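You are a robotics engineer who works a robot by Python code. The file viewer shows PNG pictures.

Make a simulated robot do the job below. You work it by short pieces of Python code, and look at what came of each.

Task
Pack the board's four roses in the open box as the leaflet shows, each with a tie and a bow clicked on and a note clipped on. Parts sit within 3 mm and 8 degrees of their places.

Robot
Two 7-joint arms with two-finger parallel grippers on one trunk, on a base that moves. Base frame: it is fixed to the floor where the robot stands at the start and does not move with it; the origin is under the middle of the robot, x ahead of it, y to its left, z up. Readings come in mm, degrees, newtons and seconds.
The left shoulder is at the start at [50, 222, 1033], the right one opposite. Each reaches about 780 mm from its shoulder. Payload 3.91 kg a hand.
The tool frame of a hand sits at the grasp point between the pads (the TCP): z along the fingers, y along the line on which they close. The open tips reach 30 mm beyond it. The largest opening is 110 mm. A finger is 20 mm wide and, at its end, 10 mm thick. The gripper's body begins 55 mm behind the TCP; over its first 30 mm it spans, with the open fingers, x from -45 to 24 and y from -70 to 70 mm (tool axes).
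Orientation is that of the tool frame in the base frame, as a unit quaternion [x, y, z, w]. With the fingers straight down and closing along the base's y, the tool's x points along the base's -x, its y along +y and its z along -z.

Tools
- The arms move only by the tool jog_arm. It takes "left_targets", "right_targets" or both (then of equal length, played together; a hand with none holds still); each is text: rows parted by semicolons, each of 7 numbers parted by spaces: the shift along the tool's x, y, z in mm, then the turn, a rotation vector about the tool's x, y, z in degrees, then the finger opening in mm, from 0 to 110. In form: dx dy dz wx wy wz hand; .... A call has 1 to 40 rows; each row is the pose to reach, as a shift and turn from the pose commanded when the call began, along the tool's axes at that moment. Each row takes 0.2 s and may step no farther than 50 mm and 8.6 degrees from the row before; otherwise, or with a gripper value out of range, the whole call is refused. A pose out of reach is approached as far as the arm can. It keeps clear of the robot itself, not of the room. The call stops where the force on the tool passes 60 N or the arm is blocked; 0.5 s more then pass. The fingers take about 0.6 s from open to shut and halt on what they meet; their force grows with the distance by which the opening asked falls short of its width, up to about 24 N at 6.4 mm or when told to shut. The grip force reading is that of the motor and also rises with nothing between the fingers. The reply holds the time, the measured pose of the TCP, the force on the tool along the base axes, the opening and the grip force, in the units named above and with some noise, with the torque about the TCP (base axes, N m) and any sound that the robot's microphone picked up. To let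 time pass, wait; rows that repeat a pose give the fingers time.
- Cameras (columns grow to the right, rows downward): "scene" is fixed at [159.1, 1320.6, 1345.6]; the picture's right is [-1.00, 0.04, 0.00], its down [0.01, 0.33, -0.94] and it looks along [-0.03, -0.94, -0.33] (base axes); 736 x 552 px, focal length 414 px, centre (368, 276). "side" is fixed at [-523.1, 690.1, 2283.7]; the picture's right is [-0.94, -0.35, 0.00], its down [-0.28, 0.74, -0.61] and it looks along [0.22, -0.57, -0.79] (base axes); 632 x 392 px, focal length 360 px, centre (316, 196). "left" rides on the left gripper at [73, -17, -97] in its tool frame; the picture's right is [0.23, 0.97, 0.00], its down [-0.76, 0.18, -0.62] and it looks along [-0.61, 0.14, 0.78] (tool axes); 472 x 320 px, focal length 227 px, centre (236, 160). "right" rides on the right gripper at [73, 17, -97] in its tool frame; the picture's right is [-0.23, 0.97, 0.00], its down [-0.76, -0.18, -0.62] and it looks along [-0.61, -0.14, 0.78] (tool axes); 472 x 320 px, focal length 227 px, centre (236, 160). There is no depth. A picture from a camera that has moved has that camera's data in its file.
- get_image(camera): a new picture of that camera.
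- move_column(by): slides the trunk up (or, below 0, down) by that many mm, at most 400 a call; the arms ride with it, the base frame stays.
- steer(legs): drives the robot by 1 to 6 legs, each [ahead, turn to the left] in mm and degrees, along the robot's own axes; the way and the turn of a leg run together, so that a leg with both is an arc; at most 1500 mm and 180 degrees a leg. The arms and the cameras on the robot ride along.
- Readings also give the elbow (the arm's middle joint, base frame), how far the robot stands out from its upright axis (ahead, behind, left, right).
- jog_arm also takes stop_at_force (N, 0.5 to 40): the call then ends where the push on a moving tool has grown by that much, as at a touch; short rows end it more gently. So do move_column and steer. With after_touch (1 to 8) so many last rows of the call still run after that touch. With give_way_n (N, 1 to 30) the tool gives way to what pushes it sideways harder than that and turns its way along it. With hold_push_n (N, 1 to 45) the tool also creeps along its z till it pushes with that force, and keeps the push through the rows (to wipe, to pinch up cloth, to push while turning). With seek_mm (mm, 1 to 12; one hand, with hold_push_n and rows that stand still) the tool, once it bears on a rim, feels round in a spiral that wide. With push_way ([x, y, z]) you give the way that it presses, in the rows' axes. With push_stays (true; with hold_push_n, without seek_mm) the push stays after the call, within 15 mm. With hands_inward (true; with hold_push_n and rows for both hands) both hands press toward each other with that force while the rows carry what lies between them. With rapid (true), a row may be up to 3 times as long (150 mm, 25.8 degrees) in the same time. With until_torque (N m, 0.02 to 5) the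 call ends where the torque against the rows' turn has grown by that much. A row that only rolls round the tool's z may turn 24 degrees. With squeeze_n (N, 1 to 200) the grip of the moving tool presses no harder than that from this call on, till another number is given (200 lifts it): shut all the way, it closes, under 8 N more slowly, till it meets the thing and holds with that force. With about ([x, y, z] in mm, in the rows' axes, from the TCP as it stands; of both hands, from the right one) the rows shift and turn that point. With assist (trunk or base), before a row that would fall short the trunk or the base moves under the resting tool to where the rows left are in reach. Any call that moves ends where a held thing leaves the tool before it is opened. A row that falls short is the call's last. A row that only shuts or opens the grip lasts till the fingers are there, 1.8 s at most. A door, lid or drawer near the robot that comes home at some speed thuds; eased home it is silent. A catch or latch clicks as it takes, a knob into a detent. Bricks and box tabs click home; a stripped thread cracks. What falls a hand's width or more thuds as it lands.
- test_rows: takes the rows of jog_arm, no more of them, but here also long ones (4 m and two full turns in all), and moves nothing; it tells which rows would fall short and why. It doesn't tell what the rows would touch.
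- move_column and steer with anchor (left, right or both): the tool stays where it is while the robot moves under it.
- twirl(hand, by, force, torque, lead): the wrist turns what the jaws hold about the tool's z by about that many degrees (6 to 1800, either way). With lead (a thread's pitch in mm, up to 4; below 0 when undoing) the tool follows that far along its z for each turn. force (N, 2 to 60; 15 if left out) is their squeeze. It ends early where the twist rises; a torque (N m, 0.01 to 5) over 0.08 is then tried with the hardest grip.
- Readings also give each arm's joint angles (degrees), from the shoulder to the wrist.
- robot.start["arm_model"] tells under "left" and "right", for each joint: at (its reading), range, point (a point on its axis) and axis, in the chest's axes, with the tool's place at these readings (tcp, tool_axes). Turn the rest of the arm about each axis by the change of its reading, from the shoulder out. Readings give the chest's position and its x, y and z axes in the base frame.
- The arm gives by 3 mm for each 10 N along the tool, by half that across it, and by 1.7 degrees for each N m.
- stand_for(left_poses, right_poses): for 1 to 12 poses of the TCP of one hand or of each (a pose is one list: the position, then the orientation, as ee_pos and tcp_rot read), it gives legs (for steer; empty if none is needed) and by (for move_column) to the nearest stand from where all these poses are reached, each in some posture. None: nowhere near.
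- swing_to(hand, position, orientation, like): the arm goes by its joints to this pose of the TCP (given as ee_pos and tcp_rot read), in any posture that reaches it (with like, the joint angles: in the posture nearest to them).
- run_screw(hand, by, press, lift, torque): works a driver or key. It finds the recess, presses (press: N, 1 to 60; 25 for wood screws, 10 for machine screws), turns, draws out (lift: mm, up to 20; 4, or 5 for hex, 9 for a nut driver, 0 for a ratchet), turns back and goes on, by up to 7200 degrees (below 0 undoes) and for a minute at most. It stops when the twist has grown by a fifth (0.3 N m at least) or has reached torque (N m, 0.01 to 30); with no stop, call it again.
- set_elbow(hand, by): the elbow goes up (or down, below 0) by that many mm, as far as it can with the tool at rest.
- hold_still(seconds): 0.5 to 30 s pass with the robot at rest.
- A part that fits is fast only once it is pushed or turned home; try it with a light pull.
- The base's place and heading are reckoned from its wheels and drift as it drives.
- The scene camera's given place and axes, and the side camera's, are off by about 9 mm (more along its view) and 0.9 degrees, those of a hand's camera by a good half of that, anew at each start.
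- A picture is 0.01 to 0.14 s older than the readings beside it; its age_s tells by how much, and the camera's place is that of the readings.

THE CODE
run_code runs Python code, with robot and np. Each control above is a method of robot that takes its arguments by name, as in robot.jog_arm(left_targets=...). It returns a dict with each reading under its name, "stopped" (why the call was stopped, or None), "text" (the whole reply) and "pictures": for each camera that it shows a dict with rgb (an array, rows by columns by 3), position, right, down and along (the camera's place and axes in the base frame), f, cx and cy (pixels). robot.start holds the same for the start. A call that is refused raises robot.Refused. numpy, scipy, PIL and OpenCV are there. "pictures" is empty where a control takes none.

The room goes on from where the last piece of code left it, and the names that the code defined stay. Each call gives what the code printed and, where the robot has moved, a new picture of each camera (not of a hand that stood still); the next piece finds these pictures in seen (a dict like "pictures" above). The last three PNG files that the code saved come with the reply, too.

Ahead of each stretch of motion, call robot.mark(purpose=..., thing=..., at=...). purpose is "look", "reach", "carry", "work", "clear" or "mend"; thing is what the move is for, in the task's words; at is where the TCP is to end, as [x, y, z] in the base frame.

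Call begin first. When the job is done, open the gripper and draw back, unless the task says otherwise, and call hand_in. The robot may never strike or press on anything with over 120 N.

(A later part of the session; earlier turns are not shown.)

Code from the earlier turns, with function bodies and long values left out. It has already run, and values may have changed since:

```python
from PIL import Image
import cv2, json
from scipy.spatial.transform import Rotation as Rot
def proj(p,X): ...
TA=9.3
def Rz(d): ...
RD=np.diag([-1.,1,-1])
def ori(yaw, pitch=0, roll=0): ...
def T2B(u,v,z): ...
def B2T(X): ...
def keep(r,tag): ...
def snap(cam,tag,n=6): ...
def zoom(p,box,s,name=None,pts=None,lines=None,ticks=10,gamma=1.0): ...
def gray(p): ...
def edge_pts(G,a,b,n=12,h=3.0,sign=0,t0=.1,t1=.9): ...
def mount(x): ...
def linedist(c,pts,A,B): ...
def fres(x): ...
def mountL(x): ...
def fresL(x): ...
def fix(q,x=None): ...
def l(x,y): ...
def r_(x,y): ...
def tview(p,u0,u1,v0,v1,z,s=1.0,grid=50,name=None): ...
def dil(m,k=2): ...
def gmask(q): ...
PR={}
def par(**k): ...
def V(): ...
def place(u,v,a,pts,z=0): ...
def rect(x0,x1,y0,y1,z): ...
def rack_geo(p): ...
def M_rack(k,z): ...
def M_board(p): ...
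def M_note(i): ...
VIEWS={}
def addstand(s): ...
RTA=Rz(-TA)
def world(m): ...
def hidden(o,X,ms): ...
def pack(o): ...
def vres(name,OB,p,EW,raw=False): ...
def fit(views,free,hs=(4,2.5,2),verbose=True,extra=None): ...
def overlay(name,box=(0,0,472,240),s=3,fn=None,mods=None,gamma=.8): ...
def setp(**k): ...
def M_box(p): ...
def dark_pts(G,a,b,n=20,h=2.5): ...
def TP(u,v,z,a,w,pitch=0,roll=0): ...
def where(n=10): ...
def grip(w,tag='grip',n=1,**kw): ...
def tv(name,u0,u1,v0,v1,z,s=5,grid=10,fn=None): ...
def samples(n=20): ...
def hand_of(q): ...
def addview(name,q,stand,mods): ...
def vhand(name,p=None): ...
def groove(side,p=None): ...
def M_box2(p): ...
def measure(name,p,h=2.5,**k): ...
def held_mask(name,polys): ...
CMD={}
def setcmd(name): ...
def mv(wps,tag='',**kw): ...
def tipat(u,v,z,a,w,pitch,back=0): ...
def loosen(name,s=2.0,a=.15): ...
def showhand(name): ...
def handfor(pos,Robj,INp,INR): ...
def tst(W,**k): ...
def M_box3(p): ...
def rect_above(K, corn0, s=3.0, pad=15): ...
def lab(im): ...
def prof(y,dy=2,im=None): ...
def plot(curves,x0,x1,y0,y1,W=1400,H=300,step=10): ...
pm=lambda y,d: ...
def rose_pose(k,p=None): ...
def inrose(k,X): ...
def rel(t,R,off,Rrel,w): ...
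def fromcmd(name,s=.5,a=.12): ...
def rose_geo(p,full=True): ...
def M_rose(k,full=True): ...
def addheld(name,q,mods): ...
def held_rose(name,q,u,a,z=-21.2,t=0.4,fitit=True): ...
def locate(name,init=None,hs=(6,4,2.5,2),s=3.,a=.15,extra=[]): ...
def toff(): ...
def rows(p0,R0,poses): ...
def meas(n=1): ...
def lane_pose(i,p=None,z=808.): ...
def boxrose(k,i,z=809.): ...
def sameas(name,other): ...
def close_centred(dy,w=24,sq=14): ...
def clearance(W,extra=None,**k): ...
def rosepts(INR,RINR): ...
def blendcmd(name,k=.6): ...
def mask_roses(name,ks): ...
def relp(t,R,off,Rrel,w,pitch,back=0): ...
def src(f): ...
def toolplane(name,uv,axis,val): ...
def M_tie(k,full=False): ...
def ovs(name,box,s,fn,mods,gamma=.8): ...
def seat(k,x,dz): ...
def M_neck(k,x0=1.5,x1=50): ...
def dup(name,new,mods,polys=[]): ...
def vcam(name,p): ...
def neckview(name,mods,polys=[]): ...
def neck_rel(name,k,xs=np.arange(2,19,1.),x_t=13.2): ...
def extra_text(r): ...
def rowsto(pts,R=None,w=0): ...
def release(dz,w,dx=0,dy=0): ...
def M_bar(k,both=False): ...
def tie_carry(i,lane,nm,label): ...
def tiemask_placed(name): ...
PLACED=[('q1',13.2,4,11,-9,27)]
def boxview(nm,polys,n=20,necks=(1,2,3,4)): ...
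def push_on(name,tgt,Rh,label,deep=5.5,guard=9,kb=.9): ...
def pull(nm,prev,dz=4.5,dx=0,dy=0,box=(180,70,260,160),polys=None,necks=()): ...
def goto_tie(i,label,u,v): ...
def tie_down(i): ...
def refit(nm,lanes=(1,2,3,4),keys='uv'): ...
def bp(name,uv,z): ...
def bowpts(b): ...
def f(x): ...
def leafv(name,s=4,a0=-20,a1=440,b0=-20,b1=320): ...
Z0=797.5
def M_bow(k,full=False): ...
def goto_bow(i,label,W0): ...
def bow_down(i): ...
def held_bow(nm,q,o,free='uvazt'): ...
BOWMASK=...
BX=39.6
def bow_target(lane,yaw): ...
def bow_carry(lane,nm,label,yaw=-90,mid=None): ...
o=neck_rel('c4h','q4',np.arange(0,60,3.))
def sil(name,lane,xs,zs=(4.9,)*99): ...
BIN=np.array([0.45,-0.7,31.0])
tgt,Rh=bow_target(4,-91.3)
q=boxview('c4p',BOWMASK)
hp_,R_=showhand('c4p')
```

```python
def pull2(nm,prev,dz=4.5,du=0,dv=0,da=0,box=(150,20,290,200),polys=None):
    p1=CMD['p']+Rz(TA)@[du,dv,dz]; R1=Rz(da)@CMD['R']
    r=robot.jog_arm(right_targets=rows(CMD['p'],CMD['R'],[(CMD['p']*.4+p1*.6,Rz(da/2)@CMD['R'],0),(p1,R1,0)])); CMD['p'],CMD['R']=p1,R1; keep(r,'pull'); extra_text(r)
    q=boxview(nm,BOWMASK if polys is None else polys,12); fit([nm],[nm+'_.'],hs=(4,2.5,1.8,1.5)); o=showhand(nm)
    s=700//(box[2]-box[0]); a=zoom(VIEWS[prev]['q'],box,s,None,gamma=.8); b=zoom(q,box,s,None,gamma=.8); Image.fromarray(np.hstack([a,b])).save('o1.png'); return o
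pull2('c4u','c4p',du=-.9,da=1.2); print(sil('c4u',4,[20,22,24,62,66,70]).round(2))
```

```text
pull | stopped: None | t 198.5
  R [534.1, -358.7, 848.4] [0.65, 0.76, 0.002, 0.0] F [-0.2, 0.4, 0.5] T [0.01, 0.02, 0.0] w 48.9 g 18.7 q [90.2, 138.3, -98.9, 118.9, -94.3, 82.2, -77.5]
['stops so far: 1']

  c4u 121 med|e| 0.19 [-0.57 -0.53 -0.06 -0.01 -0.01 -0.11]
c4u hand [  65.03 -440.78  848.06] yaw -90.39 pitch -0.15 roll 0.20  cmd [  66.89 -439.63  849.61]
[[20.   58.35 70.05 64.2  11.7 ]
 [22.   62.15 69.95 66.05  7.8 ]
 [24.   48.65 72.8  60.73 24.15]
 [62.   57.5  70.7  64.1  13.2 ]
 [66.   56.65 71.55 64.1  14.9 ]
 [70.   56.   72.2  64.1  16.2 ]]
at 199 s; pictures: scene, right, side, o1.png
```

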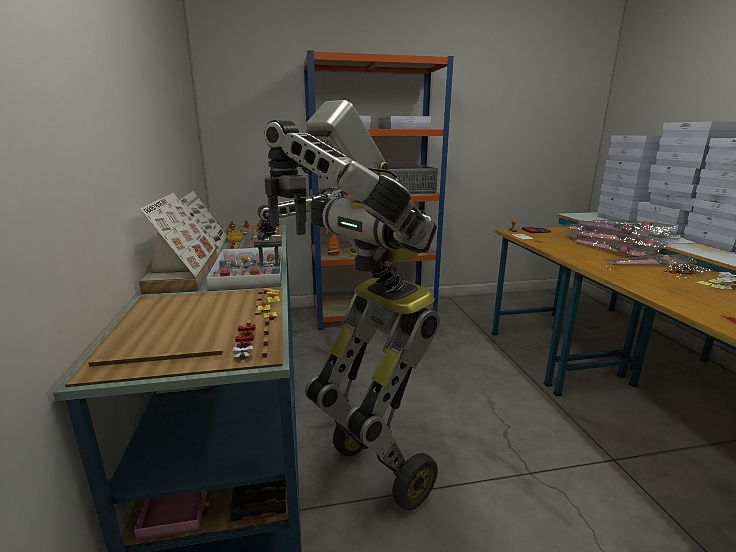

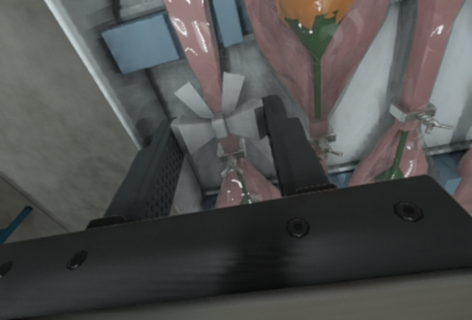

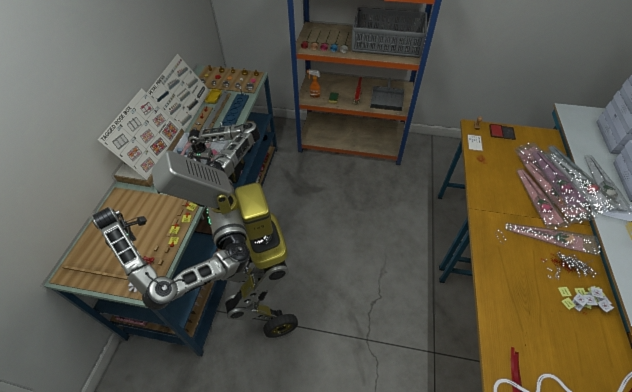

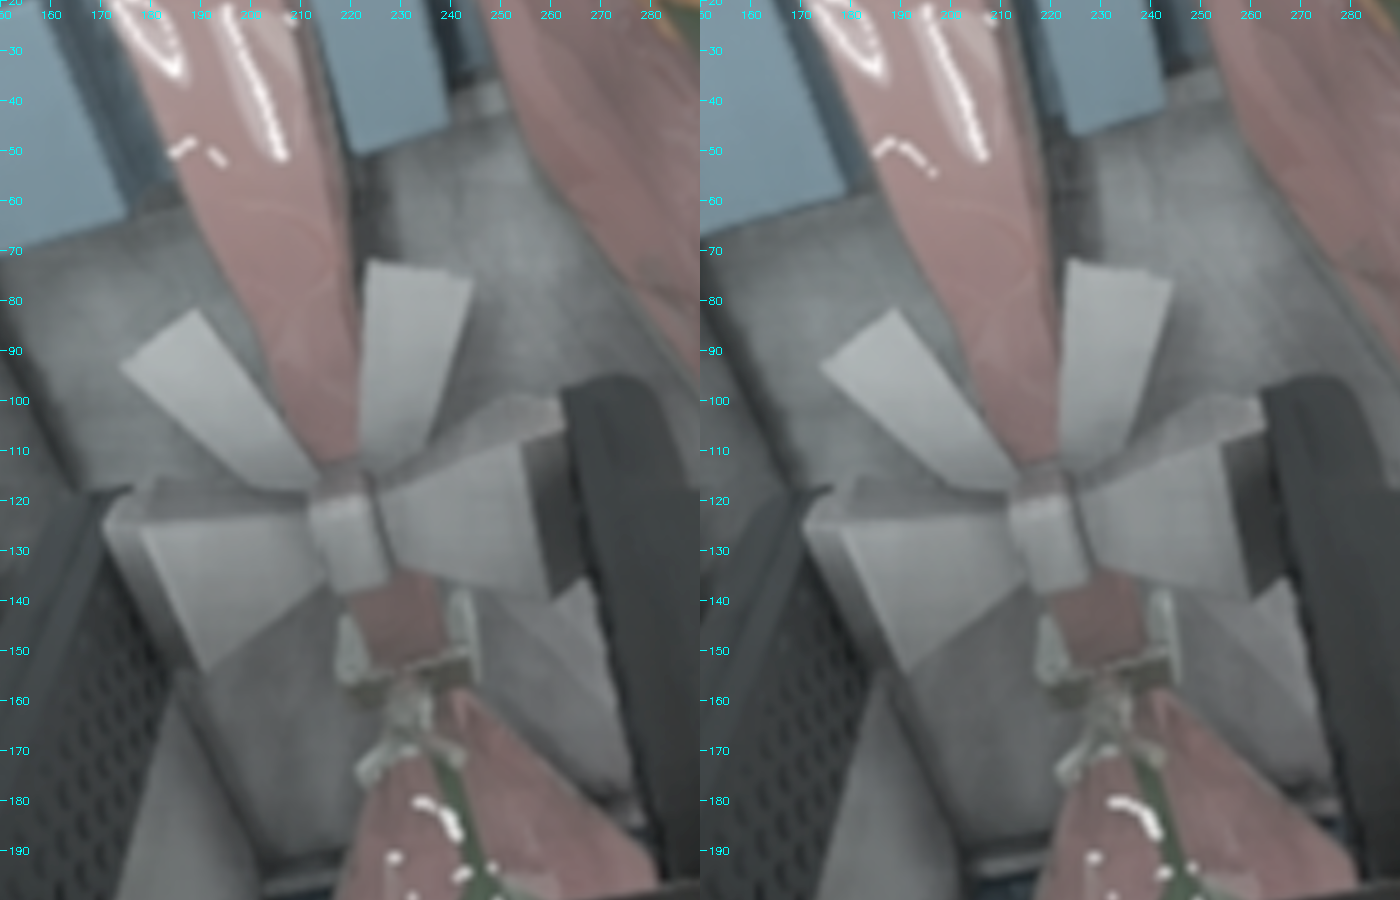

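```python
robot.mark(purpose='clear',thing='first white bow',at=[float(x) for x in CMD['p']+[0,0,60]])
release(4.3,56.5,dx=.3,dy=0); PLACED.append(('q4',48,21,27,-9,21)); setp(q4u=64.7,q4a=89.8)
q=boxview('c4o',[],12); fit(['c4o'],['c4o_.'],hs=(4,2.5,1.8,1.5)); showhand('c4o'); print(sil('c4o',4,[20,62,66,70]).round(2)); ovs('c4o',(130,20,310,200),5,'o2.png',['N4'])
blendcmd('c4o',.9); here=B2T(CMD['p'])
goto_bow(1,'first red bow',[TP(here[0],here[1],897,-90,57),TP(140,-170,905,-90,60)])
```

```text
release | stopped: None | t 199.4
  R [534.8, -359.6, 845.4] [0.65, 0.76, 0.002, 0.0] F [0.4, -0.4, 0.5] T [0.0, 0.03, -0.01] w 56.1 g 0.1 q [90.2, 138.1, -99.5, 119.0, -94.6, 81.7, -77.2]
['right_mean force: [-0.16, 0.03, 0.3]', 'stops so far: 1']

  c4o 126 med|e| 0.13 [-1.41 -0.25 -0.31 -0.04 -0.03 -0.1 ]
c4o hand [  64.91 -439.71  844.88] yaw -90.38 pitch -0.12 roll 0.17  cmd [  66.89 -439.33  845.31]
[[20.   58.85 70.25 64.55 11.4 ]
 [62.   58.5  70.45 64.48 11.95]
 [66.   57.5  71.25 64.38 13.75]
 [70.   56.7  71.95 64.33 15.25]]
19 every row is in reach
to bow | stopped: None | t 203.6
  R [481.9, 221.6, 849.7] [0.643, 0.766, -0.001, 0.002] F [0.3, -0.1, 0.5] T [0.02, 0.01, -0.01] w 61.4 g 0.1 q [83.8, 25.7, -89.8, 95.4, -95.7, 88.3, 10.1]
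   ["right joints allow a turn about the tool's z of: [160.0, -180.0]", 'stops so far: 1']
   at u,v,z [108.35 142.15 849.9 ] yaw -89.08 pitch 0.23 roll 0.03

  b1h 122 med|e| 0.15 [ 1.08  0.18 -0.03  0.    0.01 -0.05]
b1h hand [109.44 142.16 849.87] yaw -89.13 pitch 0.22 roll 0.03  cmd [107.75 140.13 851.5 ]
at 204 s; pictures: scene, right, side, o2.png, o1.png
```

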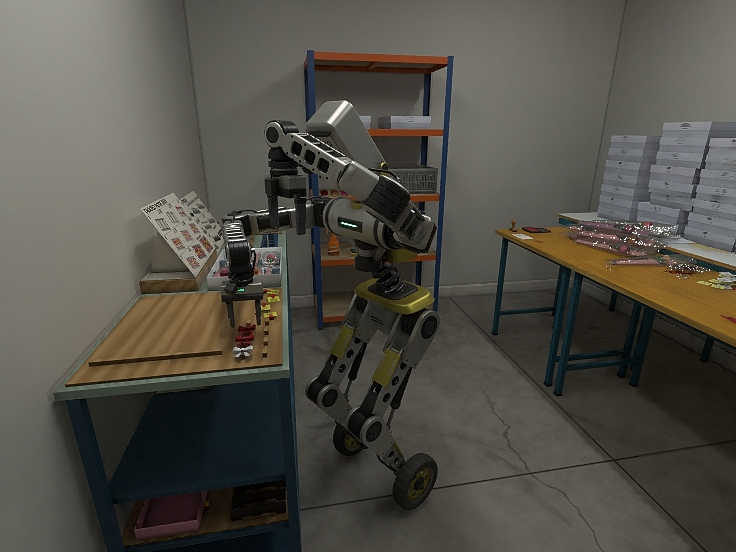

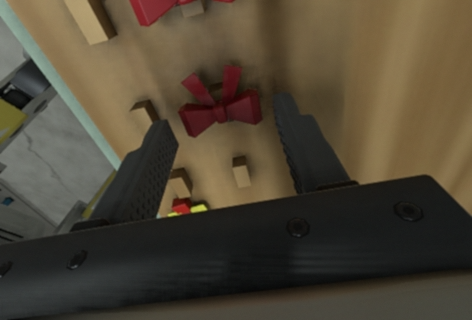

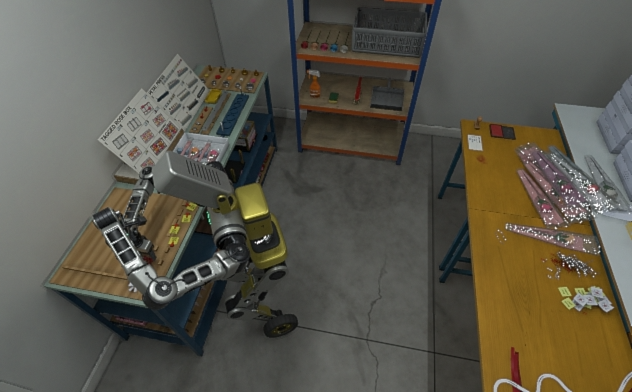

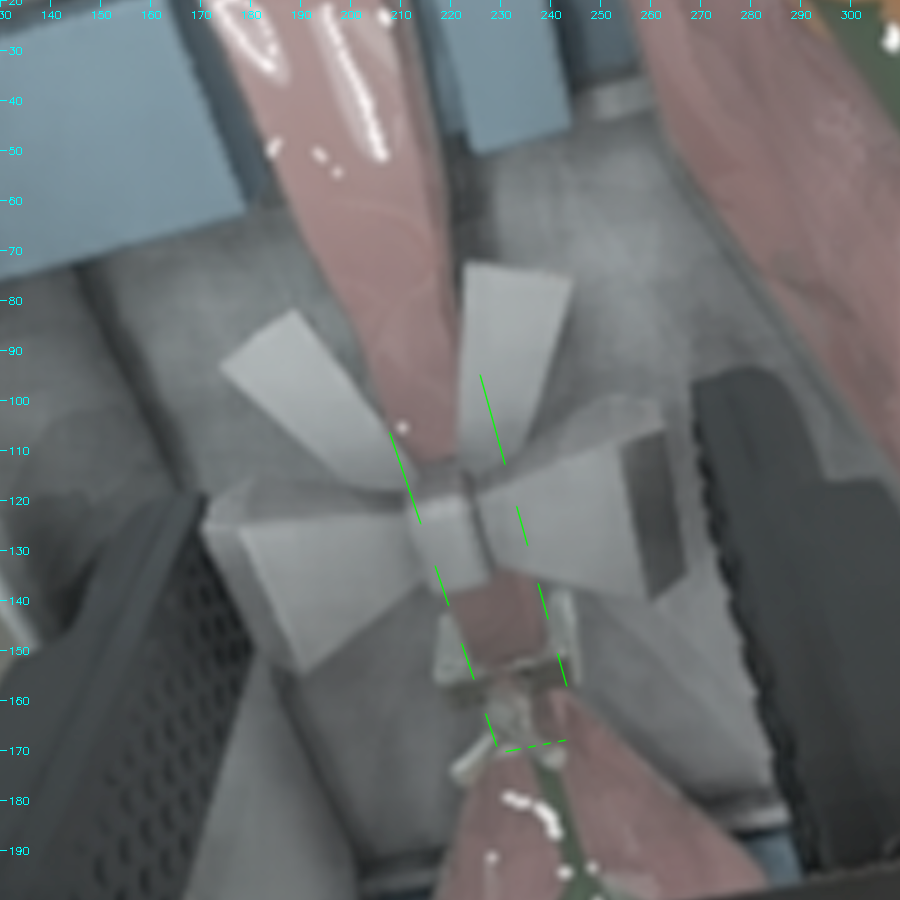

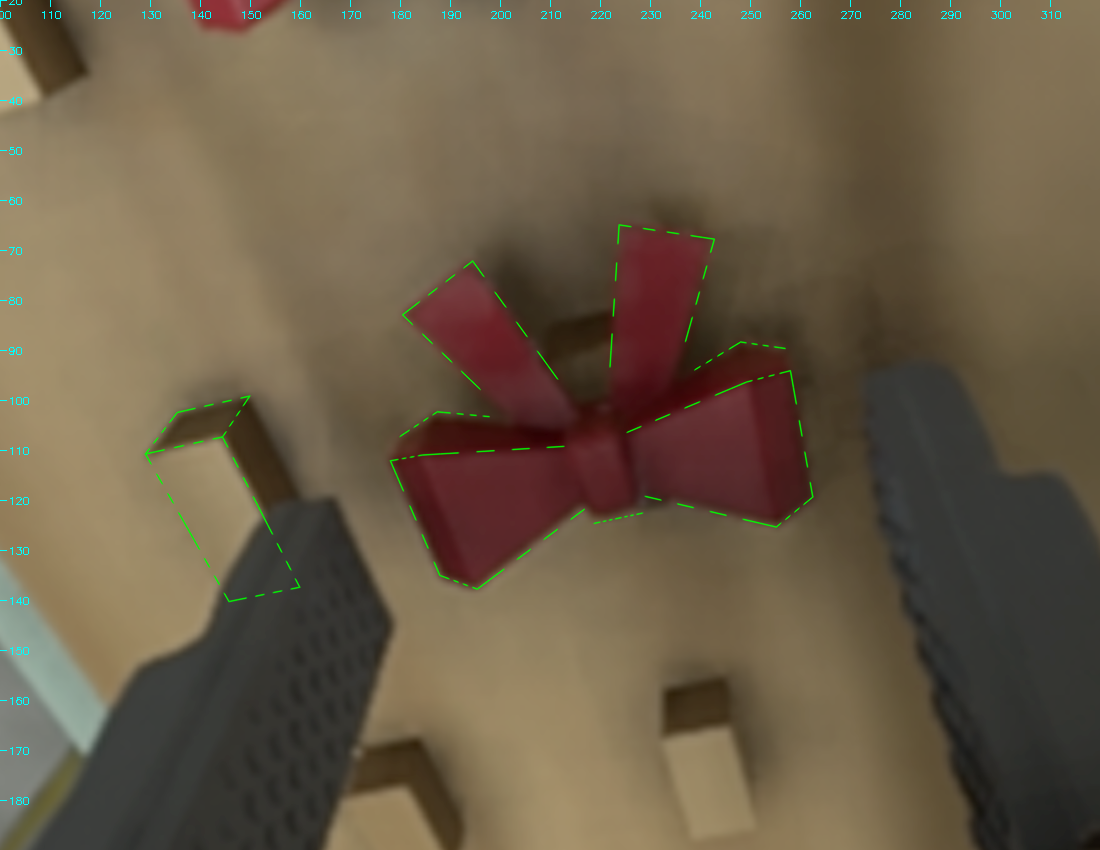

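```python
ims=[tv(n,85,165,-475,-385,812,s=6,grid=10) for n in('c4h','c4p','c4u','c4o')]
Image.fromarray(np.vstack([np.hstack(ims[:2]),np.hstack(ims[2:])])).save('o1.png')
a=zoom(VIEWS['c4u']['q'],(240,0,420,200),4,None,gamma=.8,ticks=20); b=zoom(VIEWS['c4o']['q'],(240,0,420,200),4,None,gamma=.8,ticks=20); Image.fromarray(np.hstack([a,b])).save('o2.png')
```

```text
at 204 s; pictures: o1.png, o2.png
```

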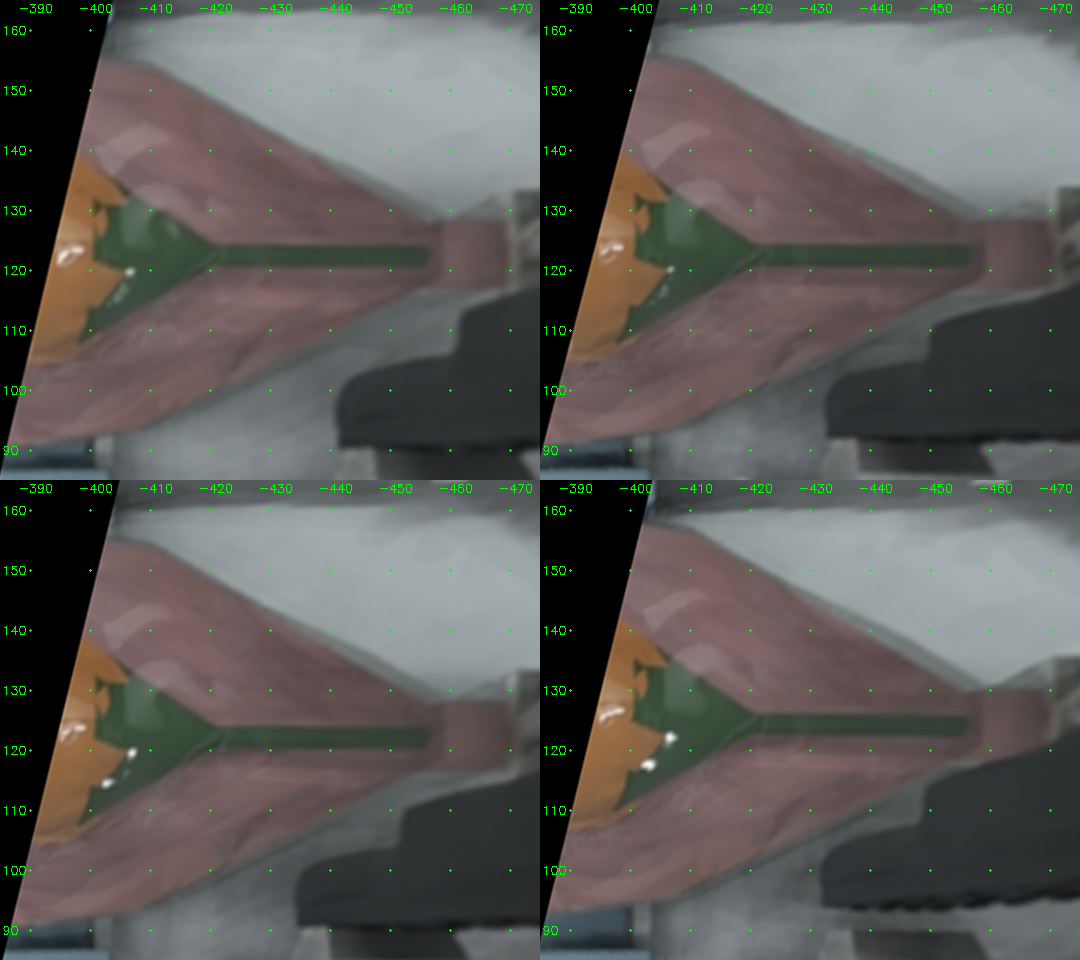

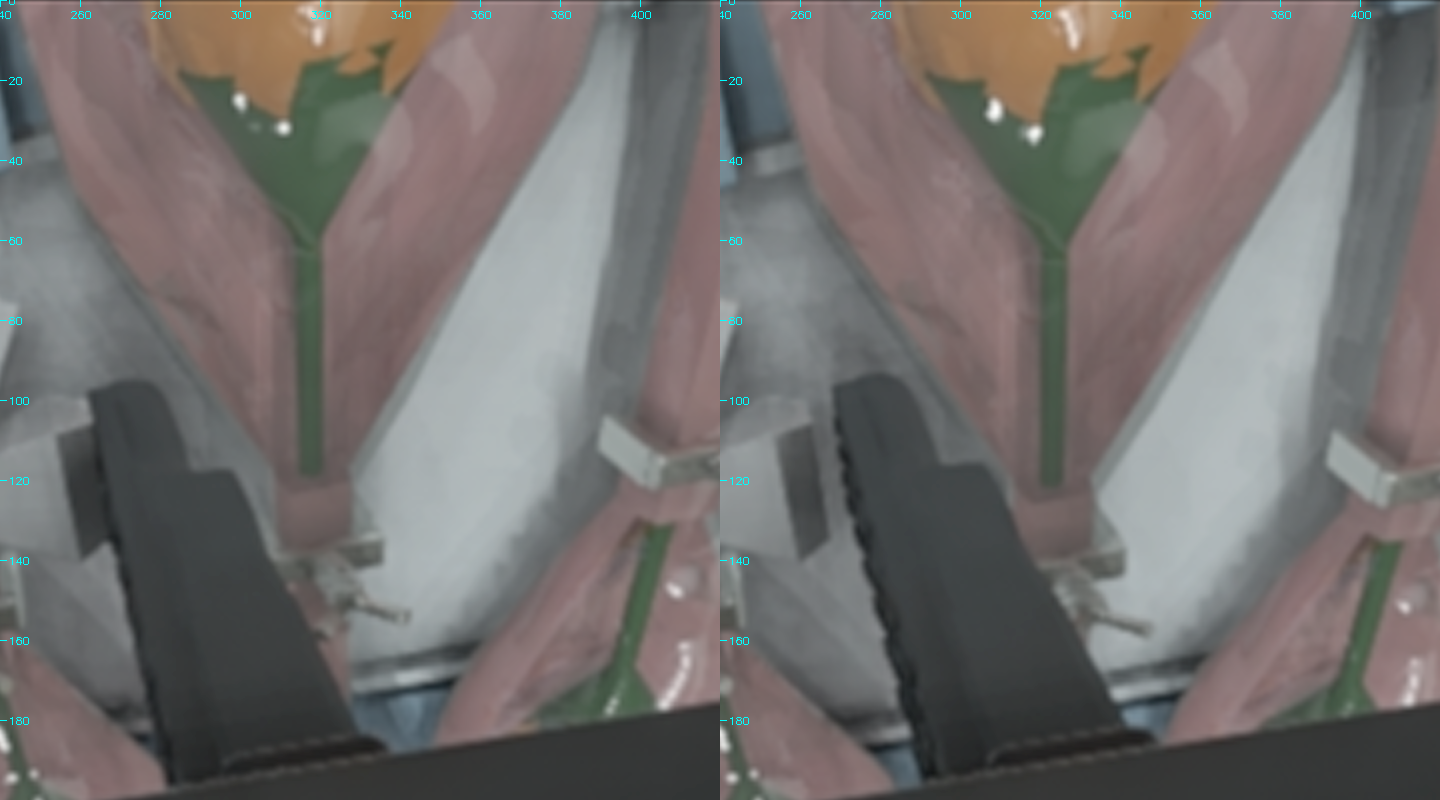

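```python
BZ=34.3; BOFF=5.0
def bow_down(i):
    p=V(); nm='b%dh'%i; blendcmd(nm,.7); u,v,a=p['b%du'%i],p['b%dv'%i],p['b%da'%i]-180
    G_=TP(u+.2+BOFF*.015,v-BOFF,Z0+BZ,a,59); r=mv([G_],'down',vmax=12,amax=8); g='b%dg'%i
    q=snap('right',g,16); addview(g,q,'s3',VIEWS[nm]['mods']); loosen(g,1.5,.08)
    fit([nm,g],['b%d[uva]'%i,'b%d[hg]_.'%i],hs=(3,2,1.5,1.5)); hp_,R_=showhand(g); t,R=rose_pose('b%d'%i); o=R_.T@(t-hp_); print('bow in hand',o,Rot.from_matrix(RD@R_.T@R).as_euler('ZYX',degrees=True))
    ovs(g,(130,40,310,180),6,'o1.png',['b%d'%i]); return o
robot.mark(purpose='reach',thing='first red bow',at=[float(x) for x in T2B(107.7,135.1,Z0+BZ)])
o=bow_down(1)
```

```text
down | stopped: None | t 204.8
  R [481.9, 213.1, 830.9] [0.643, 0.766, -0.001, 0.002] F [0.1, -0.3, 0.0] T [0.01, -0.01, 0.03] w 59.1 g 0.1 q [82.0, 27.1, -90.9, 96.8, -97.6, 86.5, 10.4]
   ["right joints allow a turn about the tool's z of: [160.0, -180.0]", 'stops so far: 1']
   at u,v,z [106.42 133.71 830.99] yaw -89.14 pitch 0.13 roll 0.01
b1u=107.56(0.16) b1v=140.22(0.10) b1a=90.66(0.16)
  b1h 122 med|e| 0.17 [ 0.85  0.1  -0.3  -0.01 -0.   -0.03]
  b1g 133 med|e| 0.24 [ 1.16  0.58  0.09 -0.02  0.04  0.03]
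b1g hand [107.66 134.1  831.08] yaw -89.11 pitch 0.14 roll -0.03  cmd [108.03 135.13 831.8 ]
bow in hand [ 6.2   0.01 33.57] [179.77  -0.14  -0.03]
at 205 s; pictures: scene, right, side, o1.png
```

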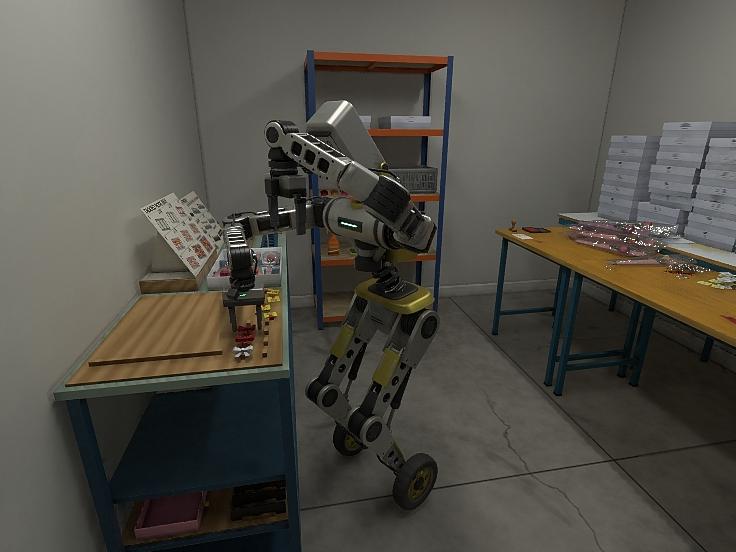

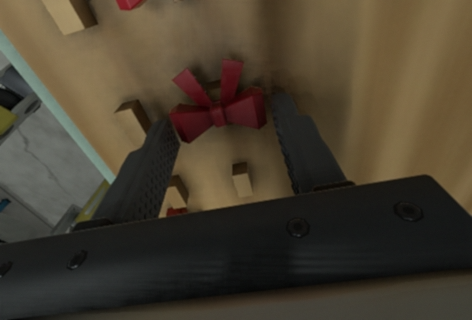

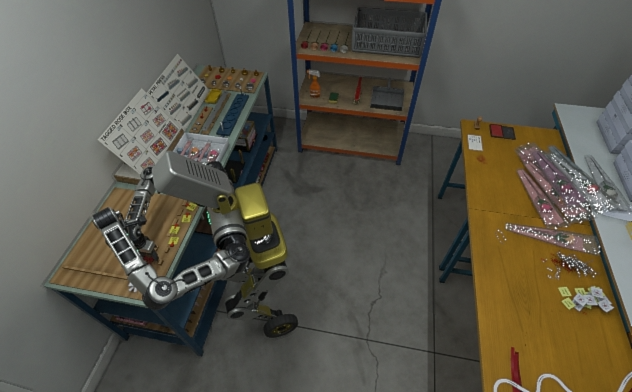

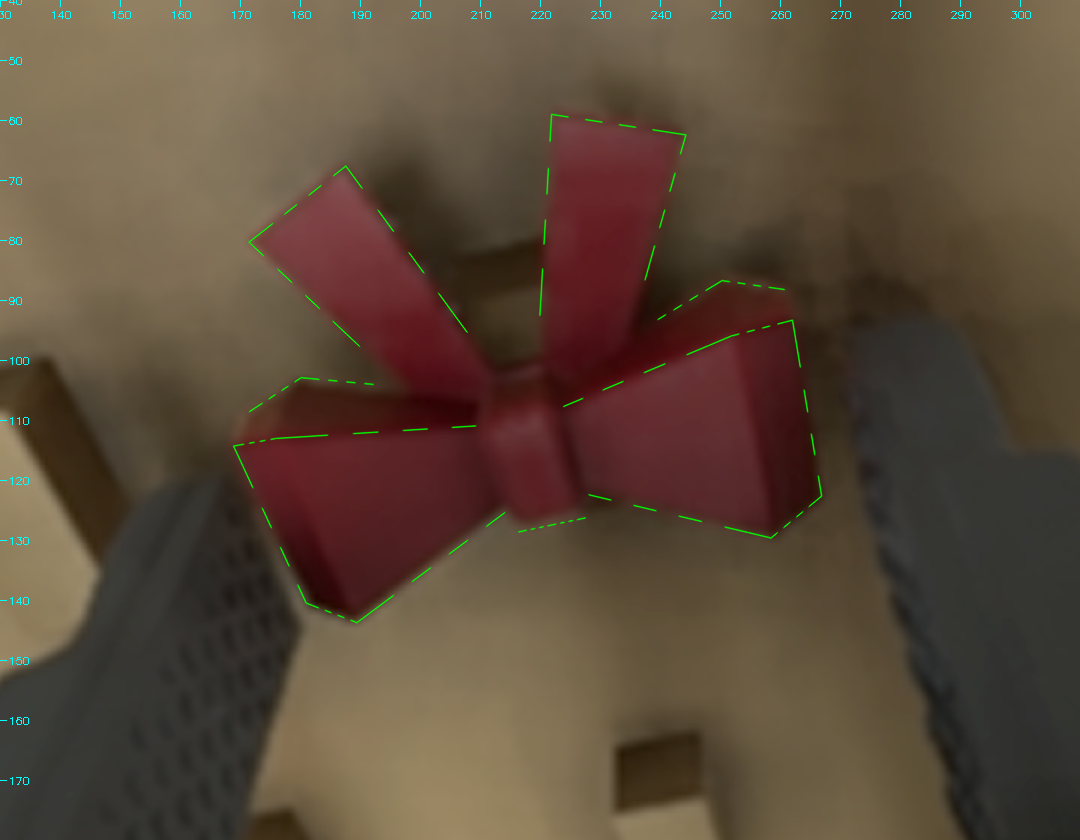

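```python
def bowmask(BIN):
    setp(Hu=-BIN[0],Hv=BIN[1],Hz=-BIN[2],Ha=180,Ht=0,Hr=0); p=V(); c=vcam('b0c',p); b={n[1:]:p[n] for n in p if n[0]=='W'}; t,R=rose_pose('H'); polys=[]
    for s in(1,-1):
        tail=[[b['xi']+1.5,s*(b['yi']-1),b['zta']],[b['xo']+1,s*(b['yo']+1.5),b['zta']],[3,s*9,b['zta']],[3,0,b['zta']]]
        wing=[[sx*(b['x'+k]+1.2),s*y,b['z'+k+z]] for sx in(1,-1) for k,y in(('r',0),('b',b['yb']),('t',b['yt']+1)) for z in'01']
        for X in(tail,wing): polys.append(cv2.convexHull(np.round(proj(c,np.array(X,float)@R.T+t)).astype(np.int32))[:,0])
    return polys
r=grip(0,'grip b1',n=1,squeeze_n=20); assert 46<r['right_width']<52
q=snap('right','b1c',12); BIN,RBIN=held_bow('b1c',q,o,'uvaz'); print(BIN); BOWMASK=bowmask(BIN)
setp(q2u=179.6,q2v=-478.5,q2a=89.2)
q=bow_carry(2,'c2h','first red bow')
BIN2,RB2=held_bow('c2t',q,BIN,'uva'); ovs('c2t',(130,10,310,190),6,'o2.png',['H'])
print(sil('c2h',2,np.arange(60,78,3.)).round(2)); print(sil('a2o',2,np.arange(22,76,6.)).round(2))
```

```text
grip b1 | stopped: None | t 206.1
  R [482.0, 213.1, 831.0] [0.643, 0.766, -0.001, 0.002] F [0.5, -0.3, 0.4] T [-0.01, 0.01, 0.02] w 49.4 g 19.3 q [82.0, 27.1, -90.9, 96.8, -97.6, 86.5, 10.4]
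Hu=-6.14(0.13) Hv=-1.06(0.10) Ha=179.22(0.20) Hz=-33.54(0.30)
  b1c 65 med|e| 0.37 [0. 0. 0. 0. 0. 0.]
[ 6.14 -1.06 33.54]
clear 105.68996384255031
18 every row is in reach
carry | stopped: None | t 210.0
  R [648.7, -347.4, 868.9] [0.648, 0.762, 0.001, -0.001] F [0.1, 0.3, -0.2] T [-0.01, 0.02, 0.02] w 49.4 g 18.8 q [86.3, 116.4, -92.2, 97.2, -89.0, 84.3, -78.2]
   ["right joints allow a turn about the tool's z of: [250.0, -90.0]", 'stops so far: 1']
   at u,v,z [ 180.33 -446.3   869.57] yaw -89.92 pitch -0.08 roll 0.00

  c2h 99 med|e| 0.33 [-0.76 -0.85 -0.27  0.09 -0.14  0.08]
c2h hand [ 179.45 -447.02  869.3 ] yaw -89.85 pitch -0.15 roll 0.15  cmd [ 181.22 -445.04  870.94]
Hu=-6.35(0.05) Hv=-0.85(0.09) Ha=179.71(0.19)
  c2t 65 med|e| 0.43 [0. 0. 0. 0. 0. 0.]
[[ 60.   174.15 185.65 179.9   11.5 ]
 [ 63.   173.55 186.2  179.88  12.65]
 [ 66.   172.95 186.8  179.88  13.85]
 [ 69.   172.3  187.25 179.78  14.95]
 [ 72.   171.8  187.65 179.73  15.85]
 [ 75.   171.1  188.35 179.73  17.25]]
[[ 22.   174.35 186.3  180.33  11.95]
 [ 28.   174.6  186.2  180.4   11.6 ]
 [ 34.   174.7  186.3  180.5   11.6 ]
 [ 40.   174.8  186.35 180.58  11.55]
 [ 46.   176.5  186.4  181.45   9.9 ]
 [ 52.   174.65 186.4  180.53  11.75]
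 [ 58.   174.75 186.6  180.68  11.85]
 [ 64.   173.95 187.3  180.63  13.35]
 [ 70.   172.65 188.55 180.6   15.9 ]]
at 210 s; pictures: scene, right, side, o1.png, o2.png
```

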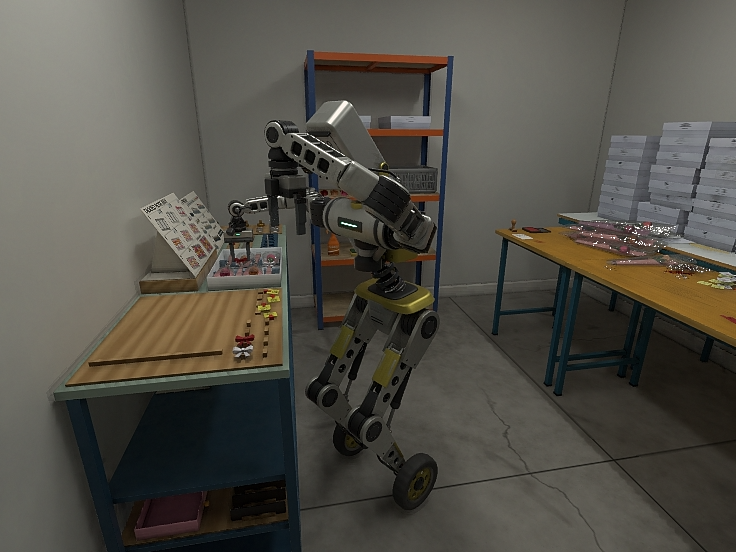

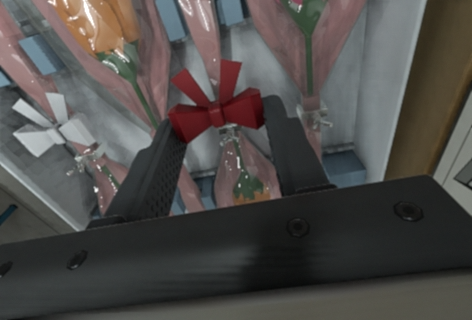

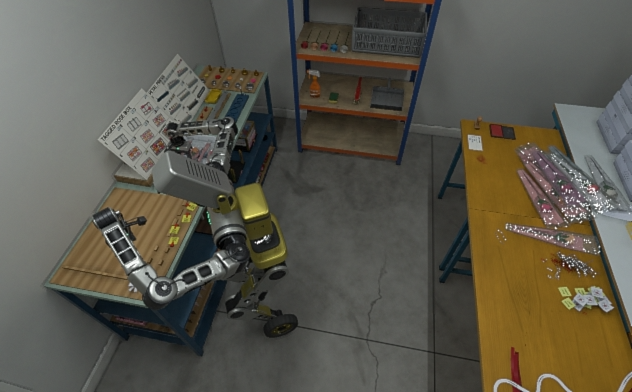

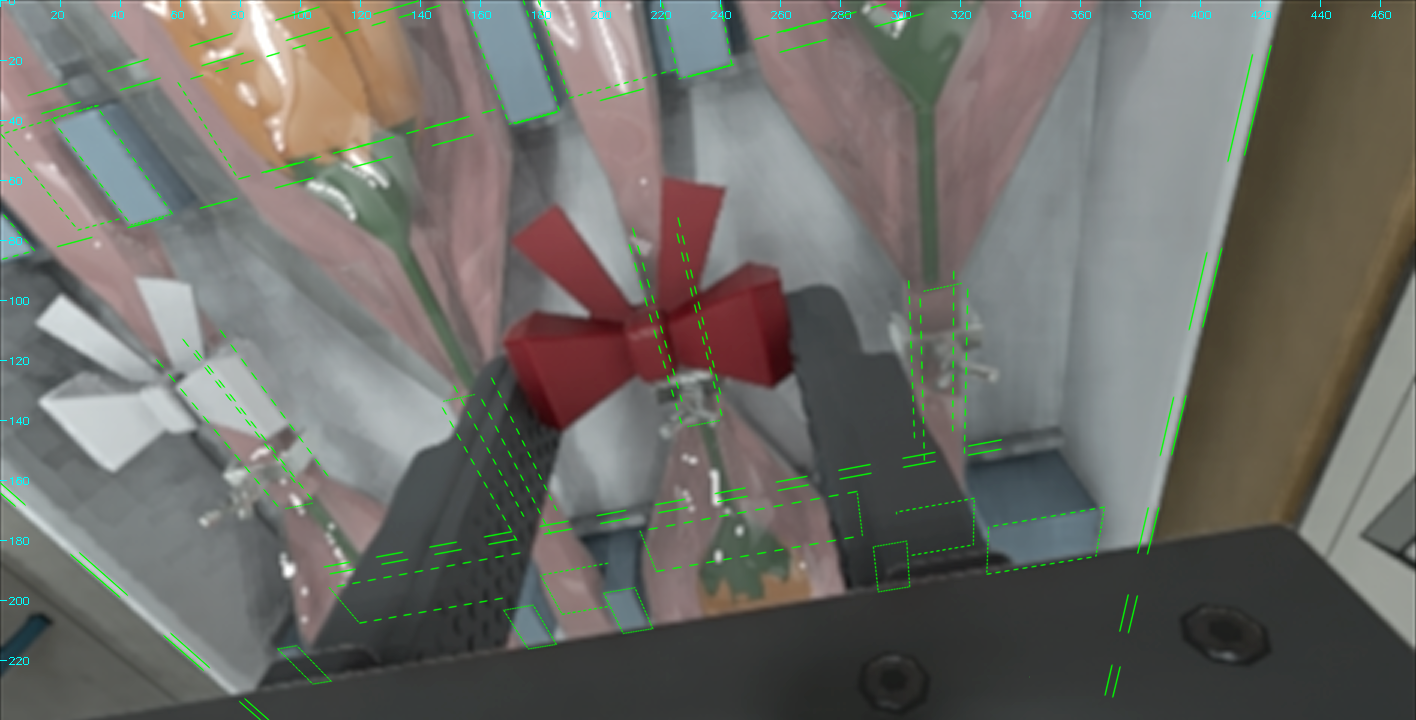

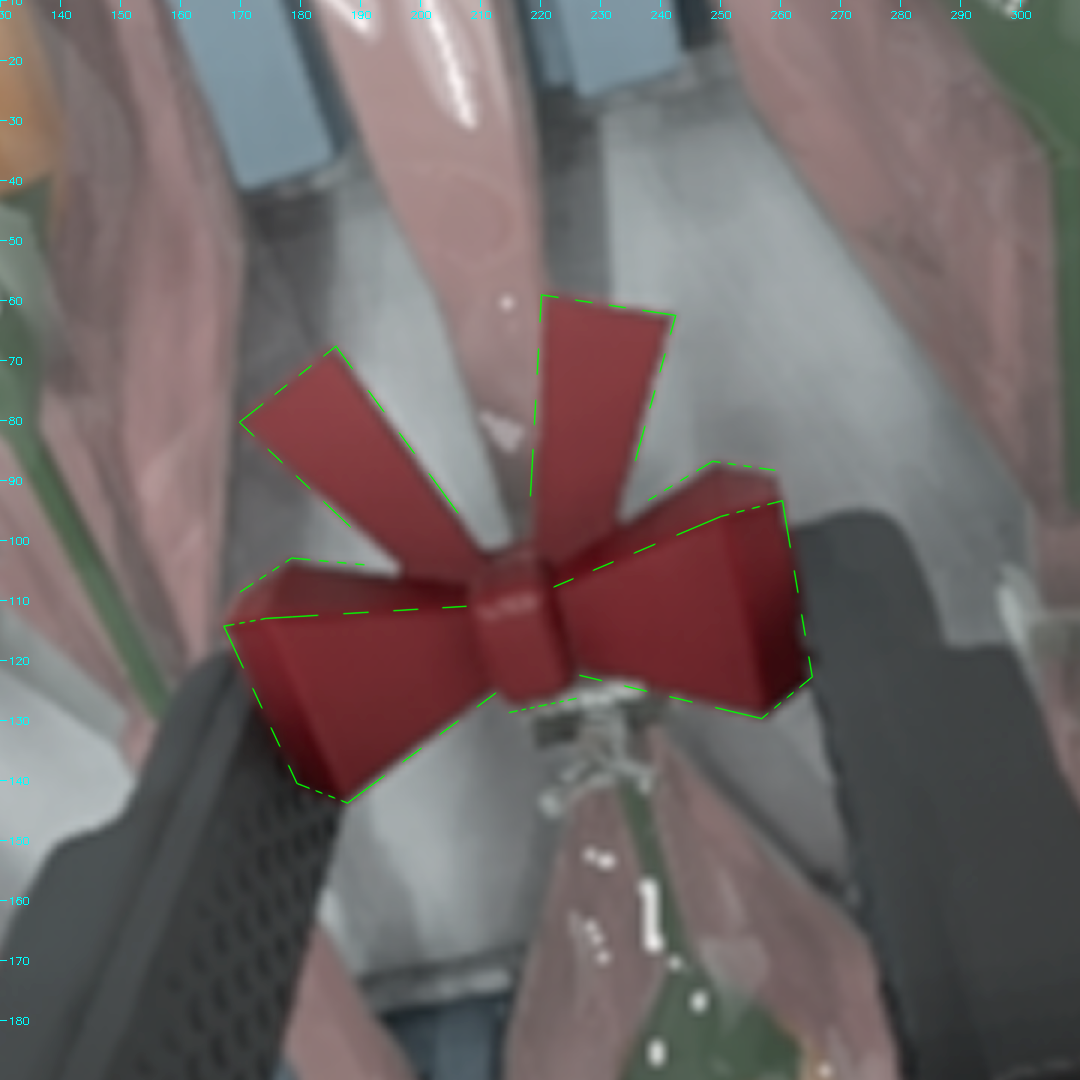

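```python
ims=[tv(nm,u-12,u+12,-495,-400,814,s=10,grid=5) for nm,u in(('a2h',180.5),('a2o',180.5),('c2h',180),('c4h',65))]
Image.fromarray(np.vstack(ims)).save('o1.png')
ims=[tv(nm,u-14,u+14,-495,-445,817.3,s=12,grid=5) for nm,u in(('a2o',180.5),('c2h',180),('a4o',65),('c4o',65),('a3h',180),('a4h',180))]
Image.fromarray(np.vstack([np.hstack(ims[:2]),np.hstack(ims[2:4]),np.hstack(ims[4:])])).save('o2.png')
```

```text
at 210 s; pictures: o1.png, o2.png
```

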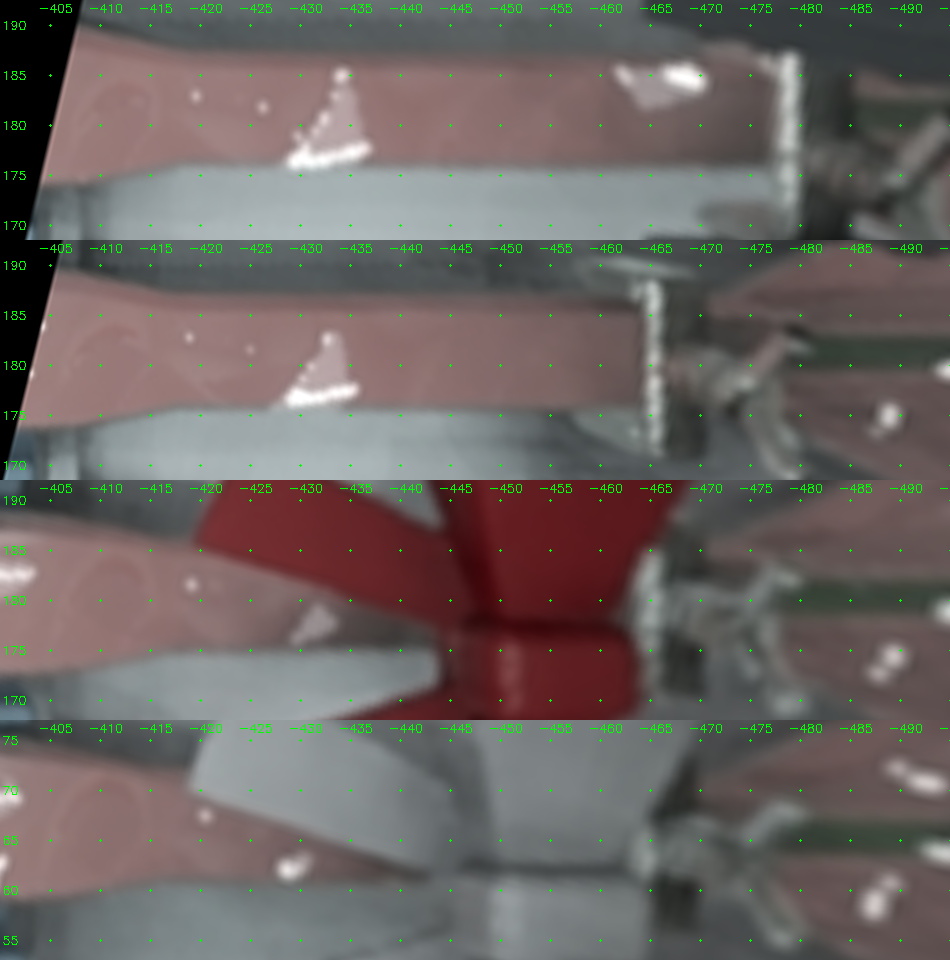

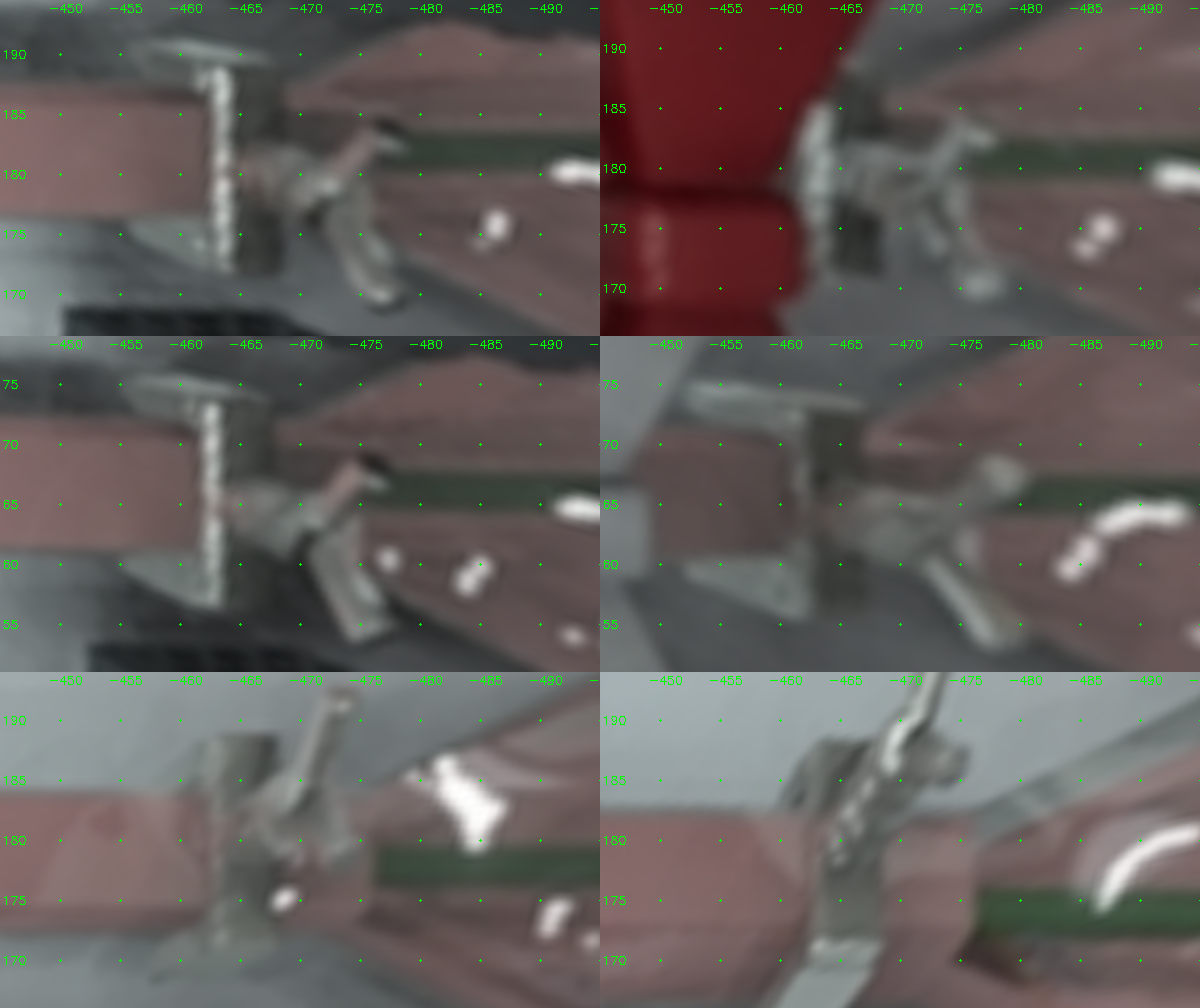

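```python
setp(q2u=179.5,q2a=89.6,q2v=-478.4); BIN=np.array([6.3,-0.85,33.55])
tgt,Rh=bow_target(2,-90.2); print(tgt)
r=push_on('c2h',tgt,Rh,'first red bow',deep=5.0,kb=.8)
q=boxview('c2p',BOWMASK); fit(['c2p'],['c2p_.'],hs=(4,2.5,1.8,1.5)); hp_,R_=showhand('c2p'); print('bow in rose',Rz(PR['q2a'][0]).T@(hp_+R_@BIN-rose_pose('q2')[0]))
ovs('c2p',(130,10,310,190),6,'o1.png',['N2']); print(sil('c2p',2,[19,21,64,68,72]).round(2))
```

```text
[ 180.6  -445.1   847.95]
press | stopped: None | t 212.6
  R [647.9, -345.6, 847.5] [0.648, 0.761, 0.001, 0.0] F [-0.3, 0.0, 6.9] T [0.01, 0.04, 0.0] w 49.4 g 19.0 q [86.8, 115.7, -96.7, 96.9, -89.7, 80.3, -77.7]
['heard: snap', 'stops so far: 1']
   at u,v,z [ 180.35 -444.38  847.17] yaw -89.97 pitch -0.05 roll 0.11

  c2p 86 med|e| 0.15 [-0.63 -0.6   0.24  0.07 -0.18  0.02]
c2p hand [ 179.64 -444.87  847.41] yaw -89.95 pitch -0.09 roll 0.30  cmd [ 180.6  -445.1   842.95]
bow in rose [39.88  0.82  4.59]
[[ 19.   173.9  184.9  179.4   11.  ]
 [ 21.   173.9  195.45 184.68  21.55]
 [ 64.   163.5  191.35 177.43  27.85]
 [ 68.   172.4  186.4  179.4   14.  ]
 [ 72.   171.6  186.95 179.28  15.35]]
at 213 s; pictures: scene, right, side, o1.png
```

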